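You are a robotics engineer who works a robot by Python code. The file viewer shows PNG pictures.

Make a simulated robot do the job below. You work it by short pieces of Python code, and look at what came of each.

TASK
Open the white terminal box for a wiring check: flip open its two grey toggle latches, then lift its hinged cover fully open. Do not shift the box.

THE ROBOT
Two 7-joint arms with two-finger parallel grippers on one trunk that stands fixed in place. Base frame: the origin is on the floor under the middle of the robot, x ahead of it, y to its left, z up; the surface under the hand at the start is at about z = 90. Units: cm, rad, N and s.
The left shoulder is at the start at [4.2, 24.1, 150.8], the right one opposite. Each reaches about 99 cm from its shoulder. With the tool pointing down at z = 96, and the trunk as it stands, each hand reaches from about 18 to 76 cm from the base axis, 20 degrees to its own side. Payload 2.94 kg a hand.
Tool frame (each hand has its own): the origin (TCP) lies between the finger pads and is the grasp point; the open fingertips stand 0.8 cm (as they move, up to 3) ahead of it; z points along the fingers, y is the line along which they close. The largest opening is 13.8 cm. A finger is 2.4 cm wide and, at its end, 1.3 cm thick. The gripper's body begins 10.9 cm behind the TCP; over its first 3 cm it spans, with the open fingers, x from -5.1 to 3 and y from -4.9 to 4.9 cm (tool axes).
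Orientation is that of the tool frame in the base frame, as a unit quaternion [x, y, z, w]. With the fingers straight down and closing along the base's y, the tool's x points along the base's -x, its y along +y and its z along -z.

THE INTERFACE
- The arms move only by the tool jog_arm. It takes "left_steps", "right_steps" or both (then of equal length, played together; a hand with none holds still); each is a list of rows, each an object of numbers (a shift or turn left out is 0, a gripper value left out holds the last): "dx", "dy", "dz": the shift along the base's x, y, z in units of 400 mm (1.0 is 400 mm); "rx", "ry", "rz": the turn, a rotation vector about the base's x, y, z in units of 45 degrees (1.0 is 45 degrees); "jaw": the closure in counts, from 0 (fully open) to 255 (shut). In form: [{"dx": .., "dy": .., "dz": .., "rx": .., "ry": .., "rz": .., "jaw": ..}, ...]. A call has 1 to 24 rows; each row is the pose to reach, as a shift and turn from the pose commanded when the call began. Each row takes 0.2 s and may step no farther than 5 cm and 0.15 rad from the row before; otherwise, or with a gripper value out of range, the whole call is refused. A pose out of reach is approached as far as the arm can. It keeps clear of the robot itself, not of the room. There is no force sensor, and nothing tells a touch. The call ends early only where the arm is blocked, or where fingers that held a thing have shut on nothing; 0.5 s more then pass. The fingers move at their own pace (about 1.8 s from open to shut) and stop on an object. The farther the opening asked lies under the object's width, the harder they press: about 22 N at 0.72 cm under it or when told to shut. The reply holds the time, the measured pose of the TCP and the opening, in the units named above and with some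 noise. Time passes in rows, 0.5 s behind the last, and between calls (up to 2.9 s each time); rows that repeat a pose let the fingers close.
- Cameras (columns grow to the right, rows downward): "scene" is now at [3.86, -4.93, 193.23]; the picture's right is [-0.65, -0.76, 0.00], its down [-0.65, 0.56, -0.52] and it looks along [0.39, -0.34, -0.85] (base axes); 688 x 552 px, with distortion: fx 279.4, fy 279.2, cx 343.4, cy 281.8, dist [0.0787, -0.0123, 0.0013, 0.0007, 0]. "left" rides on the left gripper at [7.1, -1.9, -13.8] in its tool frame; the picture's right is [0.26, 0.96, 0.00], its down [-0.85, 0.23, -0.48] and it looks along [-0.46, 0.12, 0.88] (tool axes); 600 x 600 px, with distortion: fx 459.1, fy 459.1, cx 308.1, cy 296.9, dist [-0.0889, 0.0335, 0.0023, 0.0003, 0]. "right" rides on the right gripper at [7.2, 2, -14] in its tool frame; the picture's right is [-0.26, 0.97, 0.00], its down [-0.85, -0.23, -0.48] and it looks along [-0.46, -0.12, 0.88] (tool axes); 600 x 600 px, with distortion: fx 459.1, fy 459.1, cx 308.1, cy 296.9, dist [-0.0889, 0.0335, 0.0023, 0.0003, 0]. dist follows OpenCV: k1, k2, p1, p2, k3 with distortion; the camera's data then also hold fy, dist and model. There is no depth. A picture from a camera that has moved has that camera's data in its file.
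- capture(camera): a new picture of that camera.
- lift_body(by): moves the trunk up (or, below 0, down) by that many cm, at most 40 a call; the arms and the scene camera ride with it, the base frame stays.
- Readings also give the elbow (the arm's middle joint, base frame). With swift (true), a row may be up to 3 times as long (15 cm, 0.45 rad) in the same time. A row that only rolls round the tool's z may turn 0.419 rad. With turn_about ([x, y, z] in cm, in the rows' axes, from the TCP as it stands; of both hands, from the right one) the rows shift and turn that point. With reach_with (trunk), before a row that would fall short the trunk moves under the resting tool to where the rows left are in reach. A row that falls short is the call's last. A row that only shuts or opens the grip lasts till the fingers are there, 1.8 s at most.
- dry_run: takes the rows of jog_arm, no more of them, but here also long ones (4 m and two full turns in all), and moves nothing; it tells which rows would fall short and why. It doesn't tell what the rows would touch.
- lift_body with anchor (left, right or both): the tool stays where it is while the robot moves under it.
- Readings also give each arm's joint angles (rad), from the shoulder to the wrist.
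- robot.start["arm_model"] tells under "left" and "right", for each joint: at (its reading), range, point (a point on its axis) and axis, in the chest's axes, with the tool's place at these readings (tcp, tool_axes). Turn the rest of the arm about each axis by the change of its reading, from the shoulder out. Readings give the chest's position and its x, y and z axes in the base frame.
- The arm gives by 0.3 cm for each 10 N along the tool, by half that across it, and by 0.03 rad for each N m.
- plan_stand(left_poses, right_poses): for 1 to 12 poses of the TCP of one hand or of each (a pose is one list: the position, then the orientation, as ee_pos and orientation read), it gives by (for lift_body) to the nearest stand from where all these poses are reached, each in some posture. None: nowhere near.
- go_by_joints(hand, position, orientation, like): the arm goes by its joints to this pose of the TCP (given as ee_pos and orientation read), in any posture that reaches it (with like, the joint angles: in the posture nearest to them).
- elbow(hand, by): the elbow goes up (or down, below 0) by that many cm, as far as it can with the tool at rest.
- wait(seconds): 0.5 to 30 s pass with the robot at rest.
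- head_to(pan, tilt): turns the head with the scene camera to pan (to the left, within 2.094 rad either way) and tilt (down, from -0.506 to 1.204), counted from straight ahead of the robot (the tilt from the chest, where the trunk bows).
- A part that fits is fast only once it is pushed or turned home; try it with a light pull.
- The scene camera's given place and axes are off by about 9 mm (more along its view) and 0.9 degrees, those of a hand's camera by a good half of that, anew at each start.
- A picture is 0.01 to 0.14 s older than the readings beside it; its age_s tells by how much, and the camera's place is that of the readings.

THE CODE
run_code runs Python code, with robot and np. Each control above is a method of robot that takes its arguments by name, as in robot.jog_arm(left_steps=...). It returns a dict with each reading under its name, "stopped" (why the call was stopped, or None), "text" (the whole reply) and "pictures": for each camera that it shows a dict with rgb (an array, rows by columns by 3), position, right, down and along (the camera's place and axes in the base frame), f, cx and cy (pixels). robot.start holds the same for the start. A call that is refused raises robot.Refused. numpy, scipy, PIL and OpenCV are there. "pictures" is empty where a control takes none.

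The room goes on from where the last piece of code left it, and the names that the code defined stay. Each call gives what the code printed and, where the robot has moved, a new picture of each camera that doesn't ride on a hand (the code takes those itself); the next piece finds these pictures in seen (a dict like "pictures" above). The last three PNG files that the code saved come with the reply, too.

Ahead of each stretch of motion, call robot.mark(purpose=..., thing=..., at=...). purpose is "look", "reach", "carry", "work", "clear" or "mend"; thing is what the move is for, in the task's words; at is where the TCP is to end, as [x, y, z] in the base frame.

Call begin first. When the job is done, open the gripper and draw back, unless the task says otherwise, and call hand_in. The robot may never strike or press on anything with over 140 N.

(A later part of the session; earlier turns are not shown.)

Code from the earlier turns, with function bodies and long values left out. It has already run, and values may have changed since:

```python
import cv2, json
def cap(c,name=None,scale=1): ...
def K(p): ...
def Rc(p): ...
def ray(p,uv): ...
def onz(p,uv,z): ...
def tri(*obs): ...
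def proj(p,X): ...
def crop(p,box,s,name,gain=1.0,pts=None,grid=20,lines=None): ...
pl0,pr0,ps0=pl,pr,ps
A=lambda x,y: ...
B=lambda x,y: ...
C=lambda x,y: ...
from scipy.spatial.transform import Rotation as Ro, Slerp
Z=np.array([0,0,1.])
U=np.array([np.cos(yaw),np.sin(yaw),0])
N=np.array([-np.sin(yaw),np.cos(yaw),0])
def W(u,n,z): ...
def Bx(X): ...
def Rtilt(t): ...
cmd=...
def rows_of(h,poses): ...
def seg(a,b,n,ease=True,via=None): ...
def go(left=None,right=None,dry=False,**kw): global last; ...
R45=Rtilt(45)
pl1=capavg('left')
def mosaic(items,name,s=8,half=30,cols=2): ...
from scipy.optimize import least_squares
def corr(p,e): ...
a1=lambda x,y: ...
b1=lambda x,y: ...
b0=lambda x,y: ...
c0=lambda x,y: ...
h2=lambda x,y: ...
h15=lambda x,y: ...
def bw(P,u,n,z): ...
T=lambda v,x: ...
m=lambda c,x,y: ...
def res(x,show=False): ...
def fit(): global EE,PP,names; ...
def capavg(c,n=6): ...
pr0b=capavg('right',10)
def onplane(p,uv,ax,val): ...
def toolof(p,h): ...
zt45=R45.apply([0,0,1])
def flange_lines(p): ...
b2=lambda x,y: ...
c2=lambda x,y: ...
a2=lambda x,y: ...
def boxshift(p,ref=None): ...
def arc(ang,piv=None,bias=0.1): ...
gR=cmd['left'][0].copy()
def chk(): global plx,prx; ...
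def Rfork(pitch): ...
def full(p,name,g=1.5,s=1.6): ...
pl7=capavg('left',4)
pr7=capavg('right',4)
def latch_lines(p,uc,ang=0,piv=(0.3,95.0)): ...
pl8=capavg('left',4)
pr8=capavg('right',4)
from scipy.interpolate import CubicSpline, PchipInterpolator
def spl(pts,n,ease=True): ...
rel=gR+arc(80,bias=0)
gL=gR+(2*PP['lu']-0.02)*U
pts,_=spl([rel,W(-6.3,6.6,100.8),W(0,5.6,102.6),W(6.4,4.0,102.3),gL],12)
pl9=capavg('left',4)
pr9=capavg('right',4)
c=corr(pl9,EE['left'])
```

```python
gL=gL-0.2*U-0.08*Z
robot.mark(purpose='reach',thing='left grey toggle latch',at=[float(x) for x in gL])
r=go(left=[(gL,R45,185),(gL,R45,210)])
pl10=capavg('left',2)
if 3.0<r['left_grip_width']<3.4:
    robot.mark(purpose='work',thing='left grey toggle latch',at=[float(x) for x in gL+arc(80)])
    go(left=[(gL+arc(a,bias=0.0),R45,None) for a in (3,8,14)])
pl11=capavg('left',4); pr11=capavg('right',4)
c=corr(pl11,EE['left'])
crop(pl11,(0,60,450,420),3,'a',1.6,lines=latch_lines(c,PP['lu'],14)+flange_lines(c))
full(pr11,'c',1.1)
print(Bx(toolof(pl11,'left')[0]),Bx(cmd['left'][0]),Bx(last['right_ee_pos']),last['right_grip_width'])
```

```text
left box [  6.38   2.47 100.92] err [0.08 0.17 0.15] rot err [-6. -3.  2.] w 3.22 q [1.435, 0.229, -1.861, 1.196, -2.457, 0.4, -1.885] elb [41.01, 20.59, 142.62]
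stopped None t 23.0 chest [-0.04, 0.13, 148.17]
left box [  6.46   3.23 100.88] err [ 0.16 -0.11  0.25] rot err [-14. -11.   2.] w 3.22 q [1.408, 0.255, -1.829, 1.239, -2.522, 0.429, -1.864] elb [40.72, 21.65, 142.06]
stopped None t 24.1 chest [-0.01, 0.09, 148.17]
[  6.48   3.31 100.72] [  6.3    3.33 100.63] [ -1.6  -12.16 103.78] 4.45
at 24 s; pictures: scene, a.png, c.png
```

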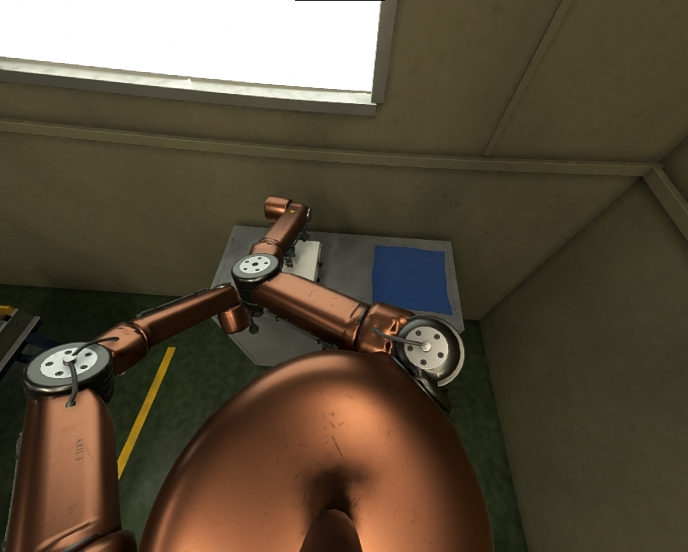

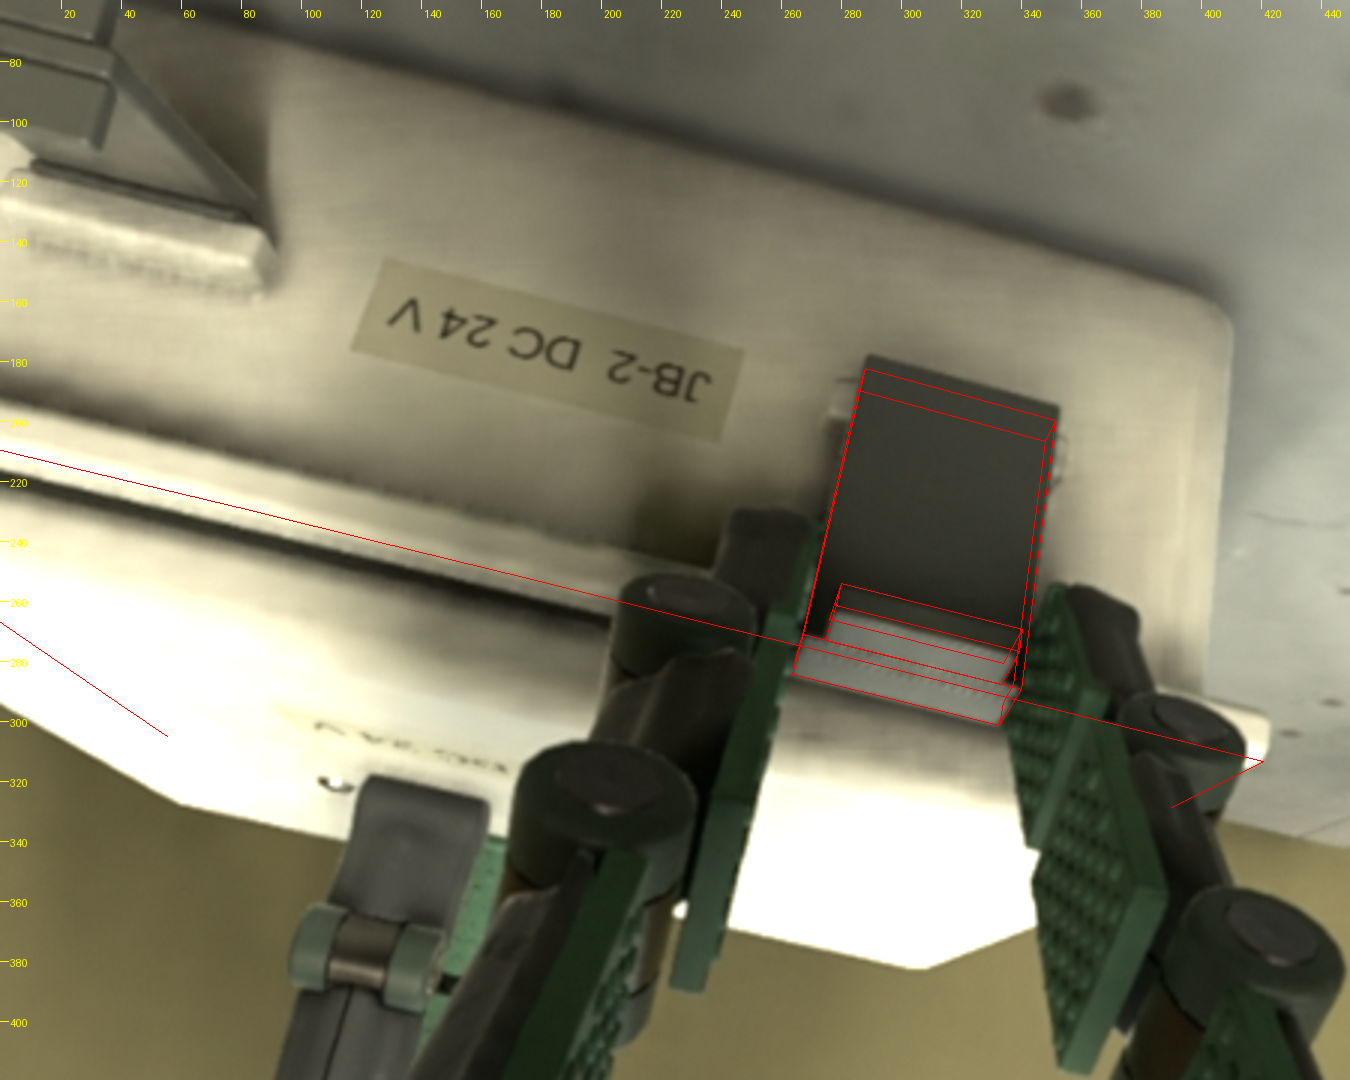

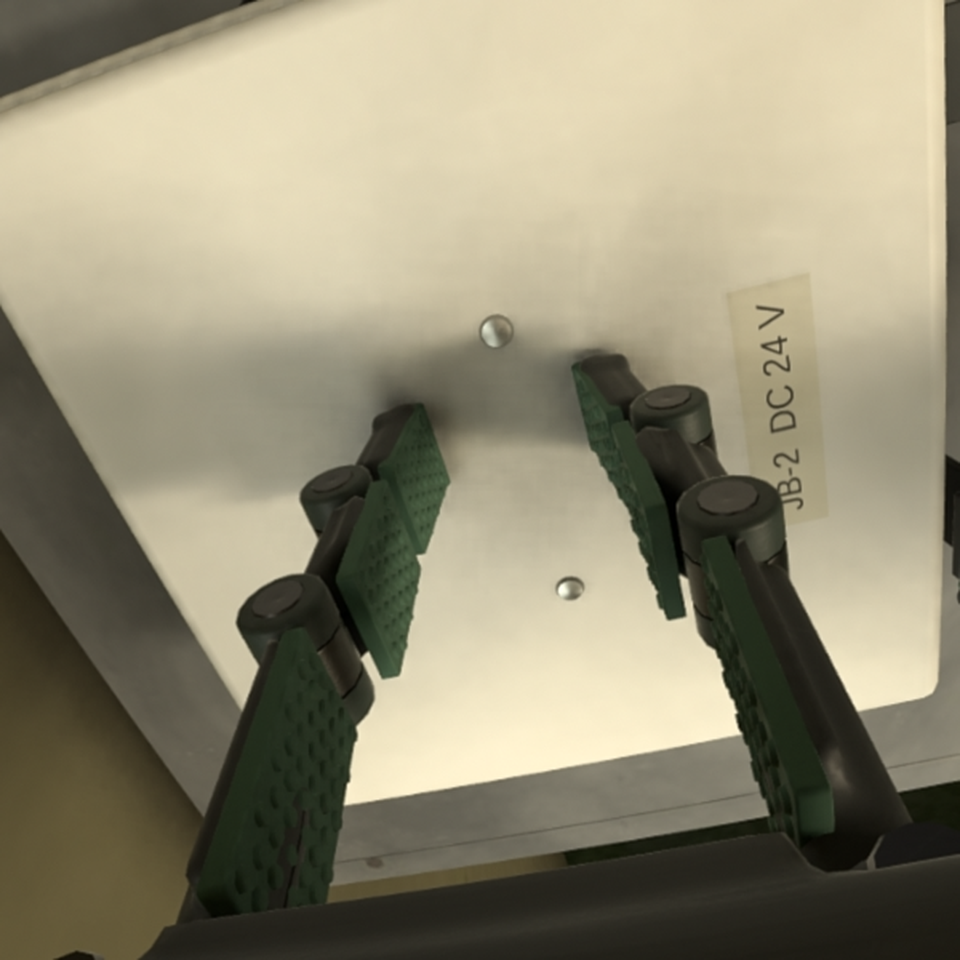

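```python
go(left=[(gL+arc(a,bias=-0.05*a/80)+0.08*U,R45,None) for a in (20,28,38,48,58,67,75,80.5)])
pl12=capavg('left',4); pr12=capavg('right',4)
c=corr(pl12,EE['left'])
crop(pl12,(0,100,450,460),3,'a',1.6,lines=latch_lines(c,PP['lu'],80)+latch_lines(c,-PP['lu'],80)+flange_lines(c))
full(pr12,'c',1.1)
print(Bx(toolof(pl12,'left')[0]),Bx(cmd['left'][0]),Bx(last['right_ee_pos']),last['right_grip_width'])
crop(pr0b,(360,215,520,335),7,'b',1.3,grid=10)
```

```text
left box [ 6.41  6.51 97.26] err [ 0.03 -0.    0.15] rot err [ -9. -10.   4.] w 3.22 q [1.302, 0.297, -1.787, 1.307, -2.677, 0.48, -1.824] elb [40.22, 24.42, 138.38]
stopped None t 26.1 chest [-0.01, 0.08, 148.17]
[ 6.48  6.46 97.23] [ 6.38  6.52 97.11] [ -1.61 -12.15 103.78] 4.45
at 26 s; pictures: scene, a.png, c.png, b.png
```

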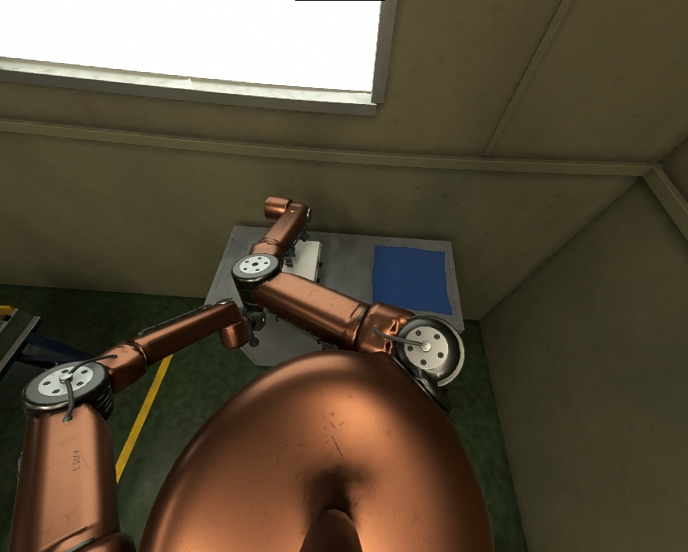

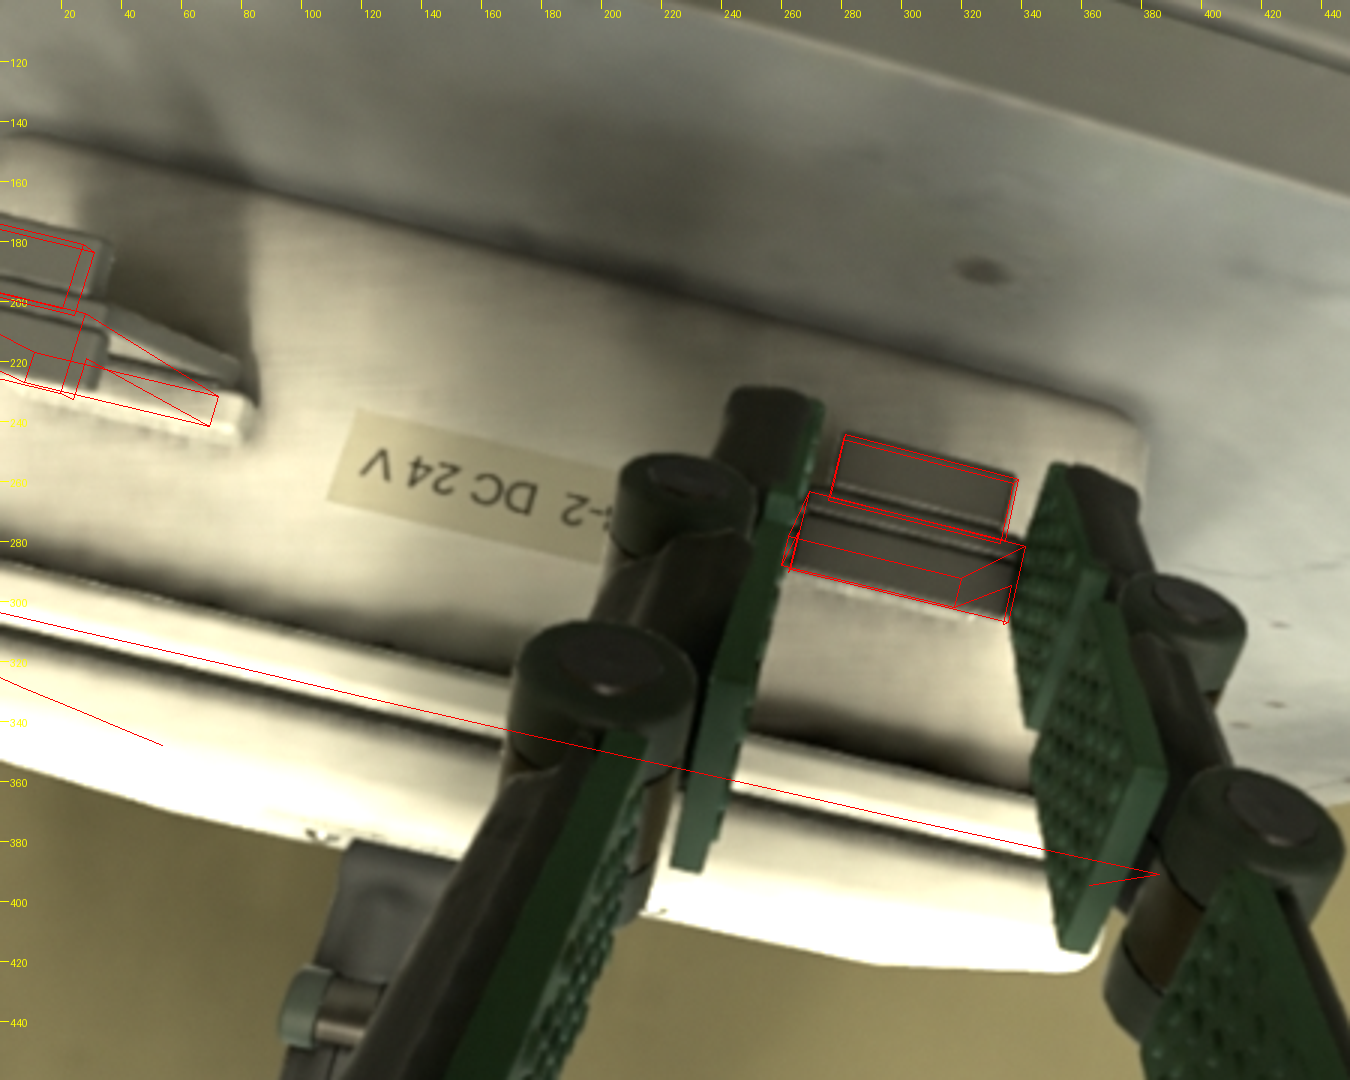

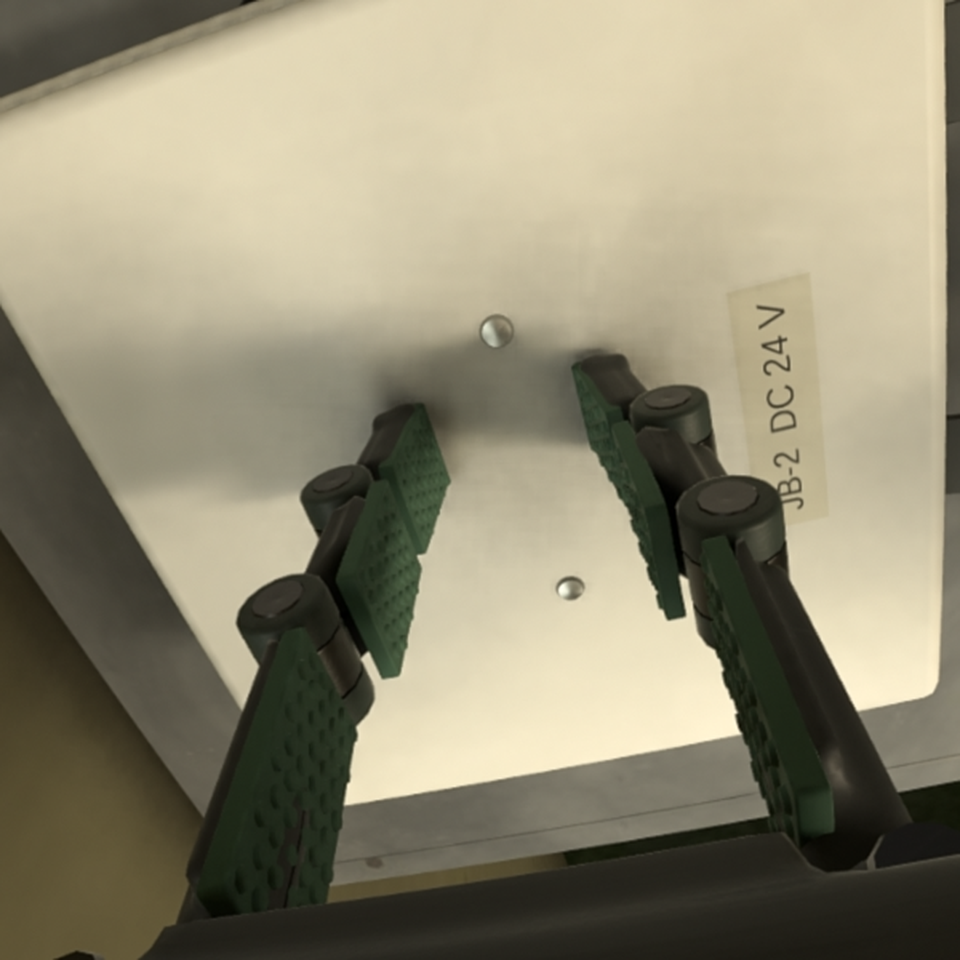

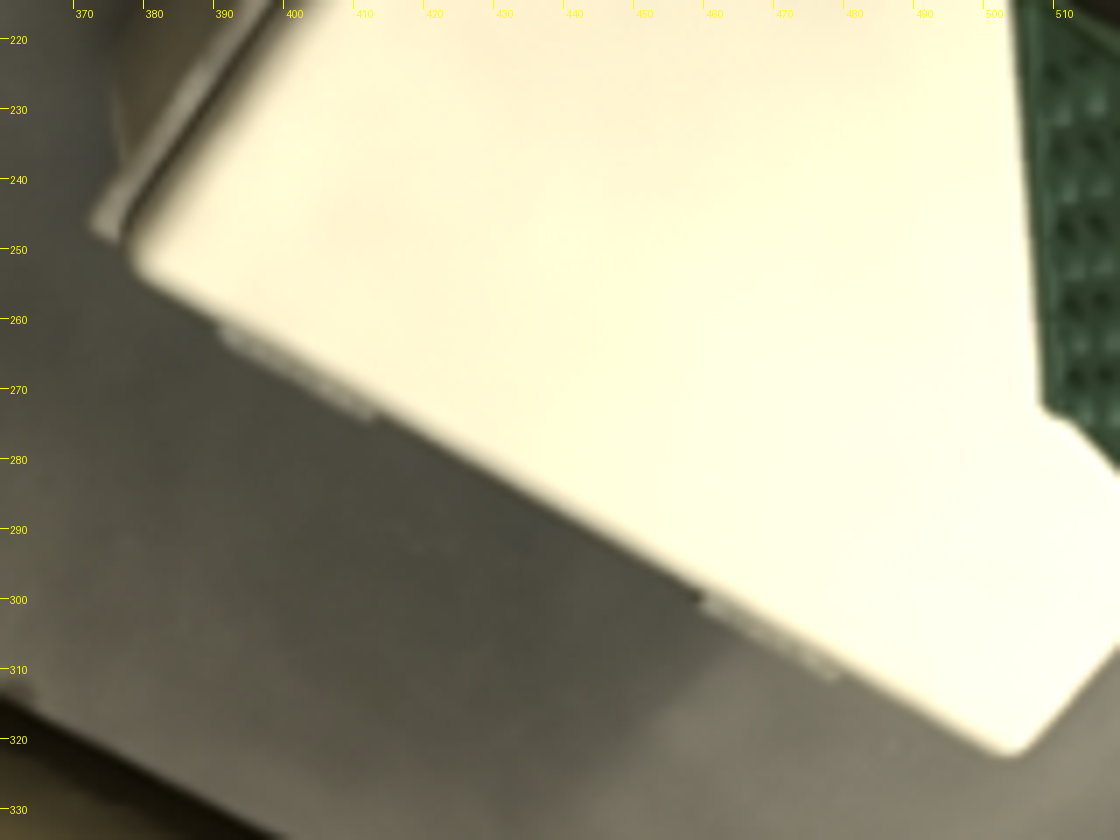

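```python
cr=corr(pr0,EE['right']); hb=lambda x,y:(360+x/7-.5,215+y/7-.5)
for z in (98.5,99):
    print('hinge',[onplane(cr,hb(*q),2,z) for q in [(220,343),(368,424),(700,610),(835,683)]])
c1=corr(pl1,EE['left']); c9=corr(pl9,EE['left']); a9=lambda x,y:(x/3-.5,60+y/3-.5)
for q1,q9 in [((717,350),(372,222)),((886,396),(741,318)),((882,443),(716,413)),((709,394),(334,316))]:
    X,e=tri((c1,h2(*q1)),(c9,a9(*q9))); print('label',Bx(X),e)
print('table back',onplane(cr,h15(772,587),2,90),onplane(cr,h15(300,350),2,90))
c0_=corr(pl0,EE['left'])
print('wall foot',onplane(c0_,h15(395,495),2,0),onplane(c0_,h15(630,815),2,0),onplane(ps0,(100,291),2,0),onplane(ps0,(478,319),2,0))
print('table front',onplane(c0_,h15(474,452),2,90),onplane(c0_,h15(190,0),2,90))
for uv in [(120,580),(300,670),(600,785)]: print('rail',onplane(cr,h15(*uv),1,-40))
for uv in [(200,141),(400,160),(250,105)]: print('rail/sill',onplane(ps0,uv,1,-40))
AM=robot.start['arm_model']
def fk(h,q,chest=None):
    m=AM[h]; chest=np.array(last['chest position']) if chest is None else chest
    R=np.eye(3); t=np.zeros(3); pts=[]
    for i in range(7):
        a=np.array(m['axis'][i]);a/=np.linalg.norm(a); p=np.array(m['point'][i]); pts.append(R@p+t+chest)
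        Ri=Ro.from_rotvec(a*(q[i]-m['at'][i])).as_matrix(); t=t+R@(p-Ri@p); R=R@Ri
    return R@np.array(m['tcp'])+t+chest, Ro.from_matrix(R@np.array(m['tool_axes']).T), np.array(pts)
def ik(h,p,R,q0,chest=None):
    rg=np.array(AM[h]['range']); q0=np.clip(q0,rg[:,0]+.051,rg[:,1]-.051)
    def f(q):
        a,b,_=fk(h,q,chest); return np.r_[a-p,30*(b*R.inv()).as_rotvec(),0.3*(q-q0)]
    s=least_squares(f,q0,bounds=(rg[:,0]+.05,rg[:,1]-.05)); return s.x,np.linalg.norm(s.fun[:6])
for h in('left','right'):
    a,b,pts=fk(h,last[h+'_joint angles']); print(h,a,last[h+'_ee_pos'],[Bx(x) for x in pts[[1,3,5]]])
```

```text
hinge [array([ -8.33, -24.75,  98.5 ]), array([ -4.47, -24.73,  98.5 ]), array([  4.68, -24.75,  98.5 ]), array([  8.56, -24.69,  98.5 ])]
hinge [array([ -8.52, -24.61,  99.  ]), array([ -4.7 , -24.58,  99.  ]), array([  4.38, -24.6 ,  99.  ]), array([  8.23, -24.54,  99.  ])]
label [-2.98 -1.08 94.08] [0.0, 0.0]
label [ 3.   -1.11 93.99] [0.04, 0.04]
label [ 3.04 -1.1  95.77] [0.03, 0.03]
label [-2.99 -1.03 95.82] [0.05, 0.05]
table back [ 32.41 -37.83  90.  ] [-35.37 -38.29  90.  ]
wall foot [ 77.51 -40.97   0.  ] [239.34 -40.4    0.  ] [166.7  -44.73   0.  ] [-118.34  -41.51    0.  ]
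table front [32.29  6.61 90.  ] [-15.66   6.89  90.  ]
rail [-37.68 -40.   128.59]
rail [-25.38 -40.   129.79]
rail [ -2.28 -40.   129.77]
rail/sill [ 31.63 -40.   132.32]
rail/sill [-39.38 -40.   129.24]
rail/sill [ 10.12 -40.   145.29]
left [ 58.44 -13.93  97.34] [58.44, -13.98, 97.26] [array([ -4.82,  72.2 , 149.71]), array([ 20.61,  46.86, 138.65]), array([  6.38,  24.99, 115.24])]
right [ 66.03 -32.79 103.93] [65.97, -32.85, 103.78] [array([-39.23,  37.7 , 150.06]), array([ -6.44,  21.74, 141.04]), array([ -1.6 , -11.94, 129.63])]
at 26 s; pictures: none, as the robot has not moved
```

```python
HG=np.array([-24.2,98.7]); E0=np.array([0,98.43]); UF=-10.1
def lidpt(th,s,h,hg=None):
    hg=HG if hg is None else hg
    a=np.radians(th); v=E0+np.array([-s,h])-hg
    return hg+np.array([v[0]*np.cos(a)-v[1]*np.sin(a),v[0]*np.sin(a)+v[1]*np.cos(a)])
def fork(th,pitch,ins,w=4.5,drop=0,u=UF):
    t=np.radians(pitch); d=np.array([-np.cos(t),-np.sin(t)]); e=np.array([-np.sin(t),np.cos(t)])
    Tp=lidpt(th,0,0)+ins*d-drop*e
    c=Tp-2.92*d+w/2*e
    return W(u,c[0],c[1]),Rfork(pitch)
print(Bx(fork(0,12,0.7,drop=0.4)[0]))
Lret=(W(15,13,110),Ro.from_rotvec([0,0,np.radians(-35)])*R45,0)
p0=cmd['left'][0]
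PL=[(p0,R45,150)]
pts,s=spl([p0,p0-3*zt45,Lret[0]],10); sl=Slerp([0,1],Ro.concatenate([R45,Lret[1]]))
PL+=[(p,sl(np.clip((x-0.08)/0.92,0,1)),None if i<2 else 0) for i,(p,x) in enumerate(zip(pts,s))]
go(left=PL,dry=True)
q=np.array(last['left_joint angles'])
for p,R,j in PL: q,e=ik('left',p,R,q)
print(q,e,[Bx(x) for x in fk('left',q)[2][[3,5]]])
p0=cmd['right'][0]
pre=fork(0,12,-0.8,drop=0.5)[0]
pts,s=spl([p0,p0+3*Z,W(-5,-4,108),W(-9,4,105.5),pre+[0,0,0]+1.2*N+0.6*Z,pre],20)
PR=[(p,Rfork(90-78*np.clip((x-0.06)/0.89,0,1)),None) for p,x in zip(pts,s)]
q=np.array(last['right_joint angles'])
for p,R,j in PR:
    q,e=ik('right',p,R,q); print(Bx(p),'lowtip',Bx(p+R.apply([0,3.5,2.92])),q,round(e,2),Bx(fk('right',q)[2][3]))
for th in range(0,116,10):
    p,R=fork(th,12+68*th/110,np.interp(th,[5,25],[.8,3.5]))
    q,e=ik('right',p,R,q); print(th,Bx(p),q,round(e,2),Bx(fk('right',q)[2][3]),Bx(fk('right',q)[2][5]))
```

```text
[-10.1    1.79 100.7 ]
every row is in reach
[ 1.74  0.51 -2.23  1.38 -2.72 -0.36 -1.81] 0.00027673826467064933 [array([ 23.8 ,  48.55, 156.47]), array([ 25.42,  27.89, 128.17])]
[ -1.5  -12.   103.33] lowtip [ -1.5   -8.5  100.41] [ 1.46 -0.15  2.08  1.28  1.72  1.24  1.43] 0.0 [ -6.62  21.55 140.74]
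[ -1.5  -12.   104.01] lowtip [ -1.5   -8.5  101.09] [ 1.47 -0.16  2.08  1.29  1.71  1.25  1.43] 0.0 [ -6.45  21.68 141.11]
[ -1.5  -12.   105.03] lowtip [ -1.5   -8.5  102.11] [ 1.49 -0.16  2.08  1.31  1.71  1.26  1.42] 0.0 [ -6.2   21.9  141.65]
[ -1.5  -12.   105.99] lowtip [ -1.5   -8.7  102.84] [ 1.51 -0.22  2.07  1.4   1.74  1.21  1.39] 0.0 [ -5.25  23.92 141.9 ]
[ -1.61 -11.74 106.53] lowtip [ -1.61  -8.7  103.13] [ 1.52 -0.29  2.06  1.49  1.79  1.15  1.36] 0.0 [ -4.37  26.46 141.72]
[ -2.06 -10.69 107.05] lowtip [ -2.06  -7.98 103.39] [ 1.61 -0.35  2.18  1.62  1.82  1.    1.28] 0.0 [ -3.18  29.35 143.55]
[ -2.82  -8.91 107.5 ] lowtip [ -2.82  -6.58 103.58] [ 1.79 -0.35  2.48  1.76  1.86  0.73  1.14] 0.01 [ -2.18  31.32 148.56]
[ -3.78  -6.7  107.83] lowtip [ -3.78  -4.8  103.69] [ 1.81 -0.35  2.52  1.79  1.88  0.67  1.1 ] 3.31 [ -2.1   31.62 149.19]
[ -4.75  -4.53 107.99] lowtip [ -4.75  -3.11 103.66] [ 1.81 -0.35  2.52  1.8   1.89  0.64  1.09] 7.14 [ -2.11  31.61 149.17]
[ -5.62  -2.65 107.93] lowtip [ -5.62  -1.73 103.46] [ 1.8  -0.35  2.52  1.79  1.89  0.59  1.1 ] 10.8 [ -2.13  31.52 148.92]
[ -6.57  -0.56 107.59] lowtip [ -6.57  -0.16 103.05] [ 1.77 -0.35  2.52  1.55  1.04  0.4   2.02] 14.47 [ -2.24  31.22 147.98]
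[ -7.51   1.42 107.05] lowtip [ -7.51   1.31 102.49] [ 1.65 -0.35  2.52  1.9   0.05 -0.71  2.95] 15.55 [ -2.94  30.15 143.93]
[ -8.31   2.99 106.37] lowtip [ -8.31   2.39 101.85] [ 1.62 -0.35  2.52  1.98  0.08 -0.84  2.95] 16.43 [ -3.09  30.01 143.27]
[ -8.92   3.92 105.62] lowtip [ -8.92   2.87 101.19] [ 1.59 -0.35  2.52  2.01  0.14 -0.92  2.95] 17.33 [ -3.35  29.81 142.24]
[ -9.39   4.32 104.43] lowtip [ -9.39   2.88 100.11] [ 1.54 -0.35  2.52  2.01  0.22 -0.98  2.95] 18.11 [ -3.8   29.56 140.62]
[ -9.8    4.52 102.82] lowtip [-9.8   2.73 98.63] [ 1.43 -0.35  2.52  1.96  0.42 -1.05  2.86] 18.75 [ -5.03  29.21 137.02]
[-10.05   4.51 101.7 ] lowtip [-10.05   2.45  97.64] [ 0.74 -0.35  2.52  0.42  1.93 -1.52  1.21] 16.59 [-17.45  33.74 118.99]
[-10.14   4.12 101.21] lowtip [-10.14   1.99  97.18] [ 0.76 -0.35  2.52  0.5   1.9  -1.49  1.28] 15.98 [-17.    33.46 119.38]
[-10.11   3.5  100.98] lowtip [-10.11   1.37  96.95] [ 0.78 -0.35  2.52  0.57  1.88 -1.46  1.33] 15.69 [-16.42  33.11 119.91]
[-10.1    3.27 100.92] lowtip [-10.1    1.15  96.88] [ 0.79 -0.35  2.52  0.6   1.88 -1.44  1.35] 15.58 [-16.21  32.99 120.1 ]
0 [-10.1    1.61 101.07] [ 0.86 -0.35  2.52  0.78  1.82 -1.34  1.48] 15.13 [-14.65  32.11 121.64] [-3.29 21.18 89.41]
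10 [-10.1    0.35 105.22] [ 1.55 -0.35  2.52  1.97  0.33 -0.89  2.9 ] 15.41 [ -3.72  29.59 140.87] [-20.68  10.55 116.16]
20 [-10.1   -2.21 108.81] [ 1.68 -0.35  2.52  1.99  0.16 -0.74  2.95] 12.48 [ -2.69  30.43 145.16] [-18.07   9.37 121.22]
30 [-10.1   -4.75 112.21] [ 1.77 -0.35  2.52  1.99  0.08 -0.63  2.95] 10.09 [ -2.25  31.18 147.87] [-16.08   8.61 124.42]
40 [-10.1   -7.3  115.51] [ 1.84 -0.35  2.52  1.98  0.02 -0.55  2.95] 9.0 [ -2.03  31.92 150.05] [-14.5    8.11 127.12]
50 [-10.1  -10.39 118.32] [ 1.89 -0.35  2.52  1.95 -0.02 -0.44  2.95] 9.46 [ -1.95  32.5  151.57] [-12.54   7.51 128.99]
60 [-10.1  -13.95 120.56] [ 1.94 -0.21  2.52  1.97 -0.21 -0.55  2.95] 11.31 [ -3.05  28.5  155.57] [-15.69   4.8  132.83]
70 [-10.1  -17.85 122.15] [ 1.98 -0.05  2.52  1.93 -0.4  -0.6   2.95] 13.32 [ -5.21  24.13 159.34] [-18.54   1.61 135.97]
80 [-10.1  -21.99 123.05] [ 1.98  0.05  2.52  1.85 -0.49 -0.59  2.95] 15.86 [ -6.97  21.17 160.73] [-19.57  -1.34 137.02]
90 [-10.1  -26.23 123.22] [ 1.96  0.12  2.52  1.76 -0.54 -0.56  2.95] 18.86 [ -8.36  18.71 160.68] [-20.04  -4.14 136.88]
100 [-10.1  -30.46 122.65] [ 1.91  0.17  2.52  1.66 -0.57 -0.52  2.95] 22.14 [ -9.45  16.59 159.58] [-20.18  -6.76 135.82]
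110 [-10.1  -34.54 121.35] [ 1.84  0.2   2.52  1.56 -0.56 -0.48  2.95] 25.59 [-10.32  14.76 157.64] [-20.02  -9.13 133.97]
at 26 s; pictures: scene
```

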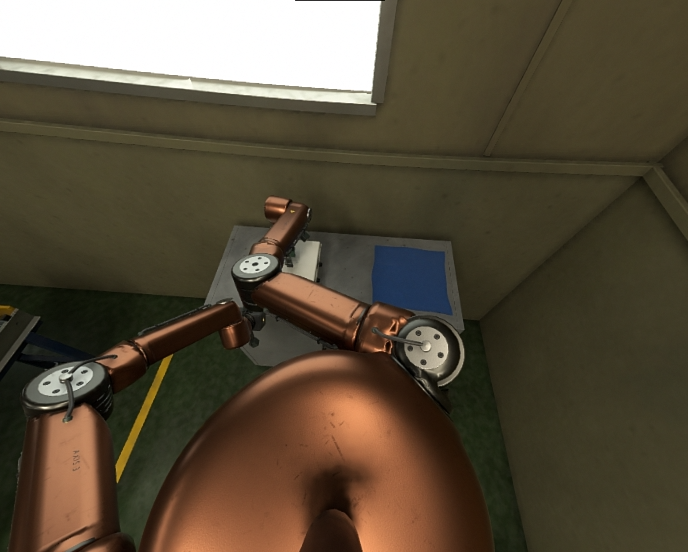

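```python
def lidaxes(th):
    a=np.radians(th); return -np.cos(a)*N-np.sin(a)*Z, -np.sin(a)*N+np.cos(a)*Z
def LP(th,u,s,h):
    n,z=lidpt(th,s,h); return W(u,n,z)
def Rl(th,psi,rho,lag=0):
    a,h=lidaxes(th-lag); ps,r=np.radians([psi,rho]); d0=np.cos(ps)*a+np.sin(ps)*U
    d=np.cos(r)*d0-np.sin(r)*h; e=np.sin(r)*d0+np.cos(r)*h
    return Ro.from_matrix(np.array([np.cross(-e,d),-e,d]).T)
def fk2(th,psi,rho,u,s,h,w=4.5,lag=0):
    R=Rl(th,psi,rho,lag); return LP(th,u,s,h)-R.apply([0,w/2,2.92]),R
for psi0 in (30,45,60,75,90):
    p,R=fk2(0,psi0,8,-10.5,0,-0.5)
    P=[(cmd['right'][0]+4*Z,cmd['right'][1],None)]
    P+=seg(P[-1],(p-R.apply([0,0,5])+2*Z,R,None),6,ease=False)+[(p,R,None)]
    for psi1,rho1 in ((psi0,-20),(45,-25)):
        Q=P+[(*fk2(th,psi0+(psi1-psi0)*th/110,8+(rho1-8)*th/110,-9,3,0),None) for th in range(10,111,10)]
        print('==',psi0,psi1,rho1); go(right=Q,dry=True)
        q=np.array(last['right_joint angles']); out=[]
        for pp,RR,j in Q: q,e=ik('right',pp,RR,q); out.append((q,e))
        print(' start',out[7][0],round(out[7][1],2),' end',out[-1][0],round(out[-1][1],2),'max e',round(max(o[1] for o in out),2),'wrist',Bx(fk('right',q)[2][5]))
# left alternative
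LPs=[]
for th in (0,50,110):
    p,R=fork(th,12+40*th/110,2,u=10); LPs.append([*map(float,p),*map(float,R.as_quat())])
print(robot.plan_stand(left_poses=LPs)['text'])
```

```text
== 30 30 -20
right hand would fall short: row 3, 4, 5, 6, 7, 8, 9, 10, 11, 12, 13 (row 3: joint 2, 3 at its end (1 is at the shoulder); short by 1.5 cm and 0.087 rad; another posture of the arm reaches the last pose; with reach_with the robot looks for a place from which the rows are in reach)
 start [ 1.44 -0.15  2.52  2.07  2.81  1.68 -0.52] 26.78  end [1.48 0.58 2.27 0.75 1.77 1.4  1.43] 0.01 max e 27.09 wrist [-22.84 -32.15 143.85]
== 30 45 -25
right hand would fall short: row 3, 4, 5, 6, 7, 8, 9, 10, 11, 12, 13 (row 3: joint 2, 3 at its end (1 is at the shoulder); short by 1.5 cm and 0.087 rad; another posture of the arm reaches the last pose; with reach_with the robot looks for a place from which the rows are in reach)
 start [ 1.44 -0.15  2.52  2.07  2.81  1.68 -0.52] 26.78  end [1.55 0.48 2.37 1.13 2.04 1.37 1.19] 0.0 max e 27.09 wrist [-28.01 -28.24 140.02]
== 45 45 -20
right hand would fall short: row 3, 4, 5, 6, 7, 8, 9, 10, 11, 12, 13, 14 (row 3: joint 2, 3 at its end (1 is at the shoulder); short by 0.9 cm and 0.052 rad; another posture of the arm reaches the last pose; with reach_with the robot looks for a place from which the rows are in reach)
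 start [ 1.27 -0.04  2.52  1.91  2.81  1.96 -0.8 ] 21.76  end [1.47 0.55 2.34 0.95 2.03 1.45 1.28] 0.01 max e 22.06 wrist [-28.56 -30.66 139.72]
== 45 45 -25
right hand would fall short: row 3, 4, 5, 6, 7, 8, 9, 10, 11, 12, 13 (row 3: joint 2, 3 at its end (1 is at the shoulder); short by 0.9 cm and 0.052 rad; another posture of the arm reaches the last pose; with reach_with the robot looks for a place from which the rows are in reach)
 start [ 1.27 -0.04  2.52  1.91  2.81  1.96 -0.8 ] 21.76  end [1.53 0.47 2.34 1.13 2.07 1.39 1.2 ] 0.0 max e 22.06 wrist [-28.01 -28.24 140.02]
== 60 60 -20
right hand would fall short: row 4, 5, 6, 7, 8, 9, 10, 11, 12, 13 (row 4: joint 2, 3 at its end (1 is at the shoulder); short by 3.5 cm and 0.262 rad; another posture of the arm reaches the last pose; with reach_with the robot looks for a place from which the rows are in reach)
 start [ 1.19 -0.02  2.52  1.73  2.81  1.96 -0.92] 16.36  end [1.42 0.54 2.44 1.04 2.26 1.52 1.19] 0.0 max e 17.31 wrist [-32.96 -28.7  134.34]
== 60 45 -25
right hand would fall short: row 4, 5, 6, 7, 8, 9, 10, 11, 12, 13, 14 (row 4: joint 2, 3 at its end (1 is at the shoulder); short by 3.5 cm and 0.262 rad; another posture of the arm reaches the last pose; with reach_with the robot looks for a place from which the rows are in reach)
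 start [ 1.19 -0.02  2.52  1.73  2.81  1.96 -0.92] 16.36  end [1.52 0.46 2.32 1.13 2.09 1.4  1.21] 0.0 max e 17.31 wrist [-28.01 -28.24 140.02]
== 75 75 -20
right hand would fall short: row 4, 5, 6, 7, 8, 9, 10, 11, 12, 13, 14, 15 (row 4: joint 3, 5 at its end (1 is at the shoulder); short by 1.0 cm and 0.087 rad; another posture of the arm reaches the last pose; with reach_with the robot looks for a place from which the rows are in reach)
 start [ 1.1   0.01  2.52  1.53  2.81  1.96 -1.02] 11.31  end [1.33 0.52 2.52 1.05 2.52 1.6  1.18] 0.0 max e 13.41 wrist [-35.72 -26.42 128.07]
== 75 45 -25
right hand would fall short: row 4, 5, 6, 7, 8, 9, 10, 11, 12, 13, 14 (row 4: joint 3, 5 at its end (1 is at the shoulder); short by 1.0 cm and 0.087 rad; another posture of the arm reaches the last pose; with reach_with the robot looks for a place from which the rows are in reach)
 start [ 1.1   0.01  2.52  1.53  2.81  1.96 -1.02] 11.31  end [1.51 0.45 2.29 1.12 2.12 1.42 1.21] 0.0 max e 13.41 wrist [-28.01 -28.24 140.02]
== 90 90 -20
right hand would fall short: row 5, 6, 7, 8, 9, 10, 11, 12, 13, 14, 15, 16, 17, 18 (row 5: joint 3, 5 at its end (1 is at the shoulder); short by 2.3 cm and 0.227 rad; another posture of the arm reaches the last pose; with reach_with the robot looks for a place from which the rows are in reach)
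 start [ 0.99  0.06  2.52  1.29  2.81  1.96 -1.09] 7.93  end [1.21 0.48 2.52 0.98 2.81 1.66 1.25] 1.21 max e 11.52 wrist [-36.82 -24.52 122.55]
== 90 45 -25
right hand would fall short: row 5, 6, 7, 8, 9, 10, 11, 12, 13, 14 (row 5: joint 3, 5 at its end (1 is at the shoulder); short by 2.3 cm and 0.227 rad; another posture of the arm reaches the last pose; with reach_with the robot looks for a place from which the rows are in reach)
 start [ 0.99  0.06  2.52  1.29  2.81  1.96 -1.09] 7.93  end [1.5  0.45 2.27 1.12 2.13 1.43 1.22] 0.0 max e 11.52 wrist [-28.01 -28.24 140.02]
by: None
at 26 s; pictures: scene
```

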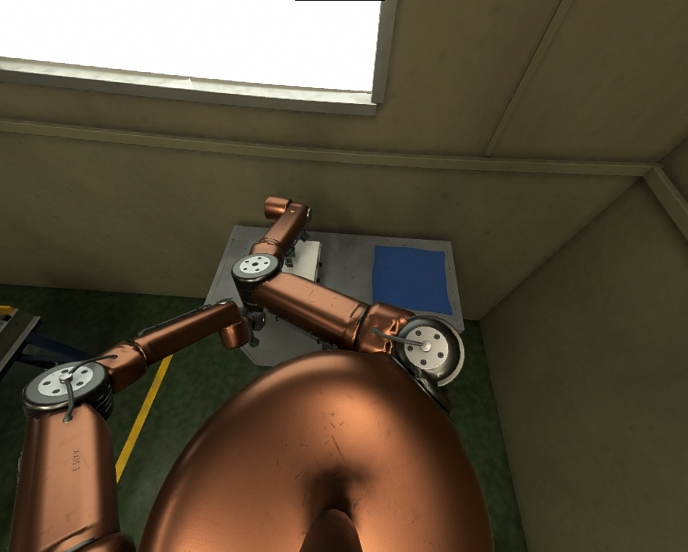

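```python
import time
rng=np.random.default_rng(0)
rg=np.array(AM['right']['range']); qnow=np.array(last['right_joint angles'])
_m=AM['right']; _A=np.array(_m['axis']);_A/=np.linalg.norm(_A,axis=1)[:,None]; _P=np.array(_m['point']); _T=np.array(_m['tcp']); _TA=np.array(_m['tool_axes']).T
_K=[np.array([[0,-a[2],a[1]],[a[2],0,-a[0]],[-a[1],a[0],0]]) for a in _A]; _K2=[k@k for k in _K]; CH=np.array([0.05,-0.05,148.17])
def fkj(q,ch=CH):
    R=np.eye(3);t=np.zeros(3);ps=[];ax=[]
    for i in range(7):
        ps.append(R@_P[i]+t+ch);ax.append(R@_A[i]); Ri=np.eye(3)+np.sin(q[i])*_K[i]+(1-np.cos(q[i]))*_K2[i]; t=t+R@(_P[i]-Ri@_P[i]);R=R@Ri
    p=R@_T+t+ch; ps=np.array(ps);ax=np.array(ax)
    return p,R@_TA,np.vstack([np.cross(ax,p-ps).T,30*ax.T]),ps
def ik2(p,R,q,it=60,ch=CH,mg=0.08):
    q=q.copy();Rm=R.as_matrix()
    for k in range(it):
        a,b,J,_=fkj(q,ch); e=np.r_[p-a,30*cv2.Rodrigues(Rm@b.T)[0][:,0]]
        if np.linalg.norm(e)<0.02: break
        dq=J.T@np.linalg.solve(J@J.T+2*np.eye(6),e)
        lock=((q+dq>rg[:,1]-mg)|(q+dq<rg[:,0]+mg))
        if lock.any():
            J=J*(~lock); dq=J.T@np.linalg.solve(J@J.T+2*np.eye(6),e)
        q=np.clip(q+dq*min(1,0.4/max(1e-9,np.abs(dq).max())),rg[:,0]+mg,rg[:,1]-mg)
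    return q,np.linalg.norm(e)
FL=Ro.from_rotvec([0,0,np.pi])
qup,_=ik2(cmd['right'][0]+6*Z,cmd['right'][1],qnow)
t0=time.time()
for psi0 in (0,30,45,60,90):
  for flip in (0,1):
    f=lambda pr:(pr[0],pr[1]*FL if flip else pr[1])
    p,R=f(fk2(0,psi0,10,-10.5,0,-0.5)); sols=[]
    for k in range(30):
        q,e=ik2(p,R,rng.uniform(rg[:,0],rg[:,1])*0.8)
        if e<0.05:
            qq=q;me=0;ms=0
            for th in range(5,111,5):
                q2,e2=ik2(*f(fk2(th,psi0+(45-psi0)*th/110,10-35*th/110,-9,3,0)),qq,15); me=max(me,e2); ms=max(ms,np.abs(q2-qq).max()); qq=q2
            sols.append((np.linalg.norm(q-qup),q,me,ms,qq))
    sols.sort(key=lambda s:s[0]); print('==',psi0,flip,len(sols))
    for s in sols[:3]: print('  ',round(s[0],2),s[1],round(s[2],2),round(s[3],2),s[4])
print(time.time()-t0)
```

```text
== 0 0 0
== 0 1 0
== 30 0 2
   3.06 [-0.81  0.3   2.18  0.12  1.91  0.24  2.76] 20.6 0.15 [-0.1   1.44  2.2   0.14  2.29 -1.48  2.92]
   3.1 [-0.95  0.49  2.4   0.17  1.66  0.19  2.49] 20.6 0.28 [-0.1   1.44  2.2   0.14  2.29 -1.48  2.92]
== 30 1 5
   3.35 [-0.83  0.34  2.22  0.13  1.85  0.23 -0.45] 12.87 0.63 [ 0.1   0.45  1.12  0.12  0.85 -0.79  2.08]
   3.42 [-0.87  0.4   2.29  0.15  1.78  0.22 -0.52] 12.85 0.64 [ 0.1   0.45  1.12  0.12  0.85 -0.79  2.08]
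   3.44 [-0.88  0.41  2.3   0.15  1.76  0.22 -0.54] 12.91 0.7 [ 0.1   0.44  1.12  0.12  0.85 -0.79  2.08]
== 45 0 1
   3.17 [-0.95  0.62  2.3   0.23  1.35  0.03  2.48] 20.78 0.16 [-0.09  1.45  2.19  0.15  2.29 -1.48  2.92]
== 45 1 1
   3.22 [-0.77  0.3   1.96  0.16  1.68  0.2  -0.31] 12.77 0.63 [ 0.09  0.46  1.13  0.12  0.84 -0.8   2.08]
== 60 0 3
   3.12 [-0.79  0.45  1.89  0.16  1.28  0.08  2.76] 19.2 0.36 [-0.27  1.44  2.38  0.15  2.29 -1.49  2.92]
   3.17 [-0.83  0.56  1.99  0.18  1.19 -0.    2.68] 19.2 0.36 [-0.27  1.44  2.38  0.15  2.29 -1.49  2.92]
   3.22 [-0.87  0.63  2.07  0.19  1.13 -0.07  2.62] 19.2 0.36 [-0.27  1.44  2.38  0.15  2.29 -1.49  2.92]
== 60 1 7
   3.17 [-0.75  0.27  1.73  0.13  1.46  0.19 -0.21] 12.66 0.16 [ 0.1   0.57  1.25  0.13  0.9  -0.96  1.96]
   3.29 [-0.77  0.4   1.84  0.15  1.33  0.12 -0.33] 13.08 0.37 [ 0.08  0.41  1.1   0.13  0.88 -0.76  2.09]
   3.32 [-0.78  0.43  1.87  0.16  1.3   0.09 -0.36] 12.71 0.27 [ 0.16  0.71  1.37  0.13  0.86 -1.12  1.86]
== 90 0 0
== 90 1 0
3.3785486221313477
at 26 s; pictures: none, as the robot has not moved
```

```python
print(fkj(qnow)[0],last['right_ee_pos'])
p,R=fk2(0,45,10,-10.5,0,-0.5); print(p,R.as_matrix())
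q=np.array([-0.95,0.62,2.3,0.23,1.35,0.03,2.48]); print(fkj(q)[0],fkj(q)[3],fk('right',q)[0])
print(rg); print(fkj(np.zeros(7))[3],fkj(np.zeros(7))[0])
print(fkj(qnow)[3],last['right_elbow'])
for k in range(6):
    print(ik2(p,R,rng.uniform(rg[:,0],rg[:,1])*0.5))
```

```text
[  5.38  -3.73 177.49] [65.97, -32.85, 103.78]
[ 48.6  -30.54 100.65] [[-0.   -0.17  0.98]
 [-1.    0.   -0.  ]
 [ 0.   -0.98 -0.17]]
[ 48.84 -30.41 101.08] [[  2.   -17.52 148.19]
 [  3.9  -24.58 149.25]
 [ 12.47 -31.2  146.27]
 [ 32.46 -45.34 136.42]
 [ 31.31 -39.74 126.43]
 [ 23.48 -30.42 105.29]
 [ 28.91 -30.41 104.39]] [-78.52 -72.12 113.6 ]
[[-1.15  2.97]
 [-0.4   2.57]
 [-2.57  2.57]
 [ 0.03  2.51]
 [-2.86  2.86]
 [-2.01  2.01]
 [-3.    3.  ]]
[[  2.   -17.52 148.19]
 [  3.98 -23.99 151.16]
 [ 14.08 -21.37 155.31]
 [ 38.16 -18.31 165.68]
 [ 40.97 -29.06 168.65]
 [ 47.32 -52.34 172.25]
 [ 47.33 -52.35 166.75]] [ 47.38 -52.37 146.55]
[[  2.   -17.52 148.19]
 [  1.28 -23.65 152.25]
 [ -2.28 -17.76 161.12]
 [ -8.03  -2.15 181.62]
 [ -1.22  -5.31 172.9 ]
 [ 12.47 -19.09 158.15]
 [ 10.96 -15.8  162.28]] [38.76, -12.42, 141.16]
(array([-0.51, -0.32,  1.85,  0.18, -2.43,  1.16, -1.6 ]), np.float64(53.66469859510558))
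(array([ 0.95,  1.74,  0.77,  0.75,  1.4 , -1.04,  2.1 ]), np.float64(24.534590372562537))
(array([-0.17,  1.56,  1.18,  0.89,  0.58, -0.27,  2.42]), np.float64(31.17063955480217))
(array([-0.11, -0.15,  1.06,  0.11,  0.47, -1.04, -1.01]), np.float64(43.11847489291304))
(array([ 0.84, -0.21,  0.33,  1.01,  0.05, -0.84, -0.45]), np.float64(69.95137113698608))
(array([-0.62, -0.12,  1.61,  0.23,  2.15,  0.22, -2.92]), np.float64(4.062485785853892))
at 26 s; pictures: none, as the robot has not moved
```

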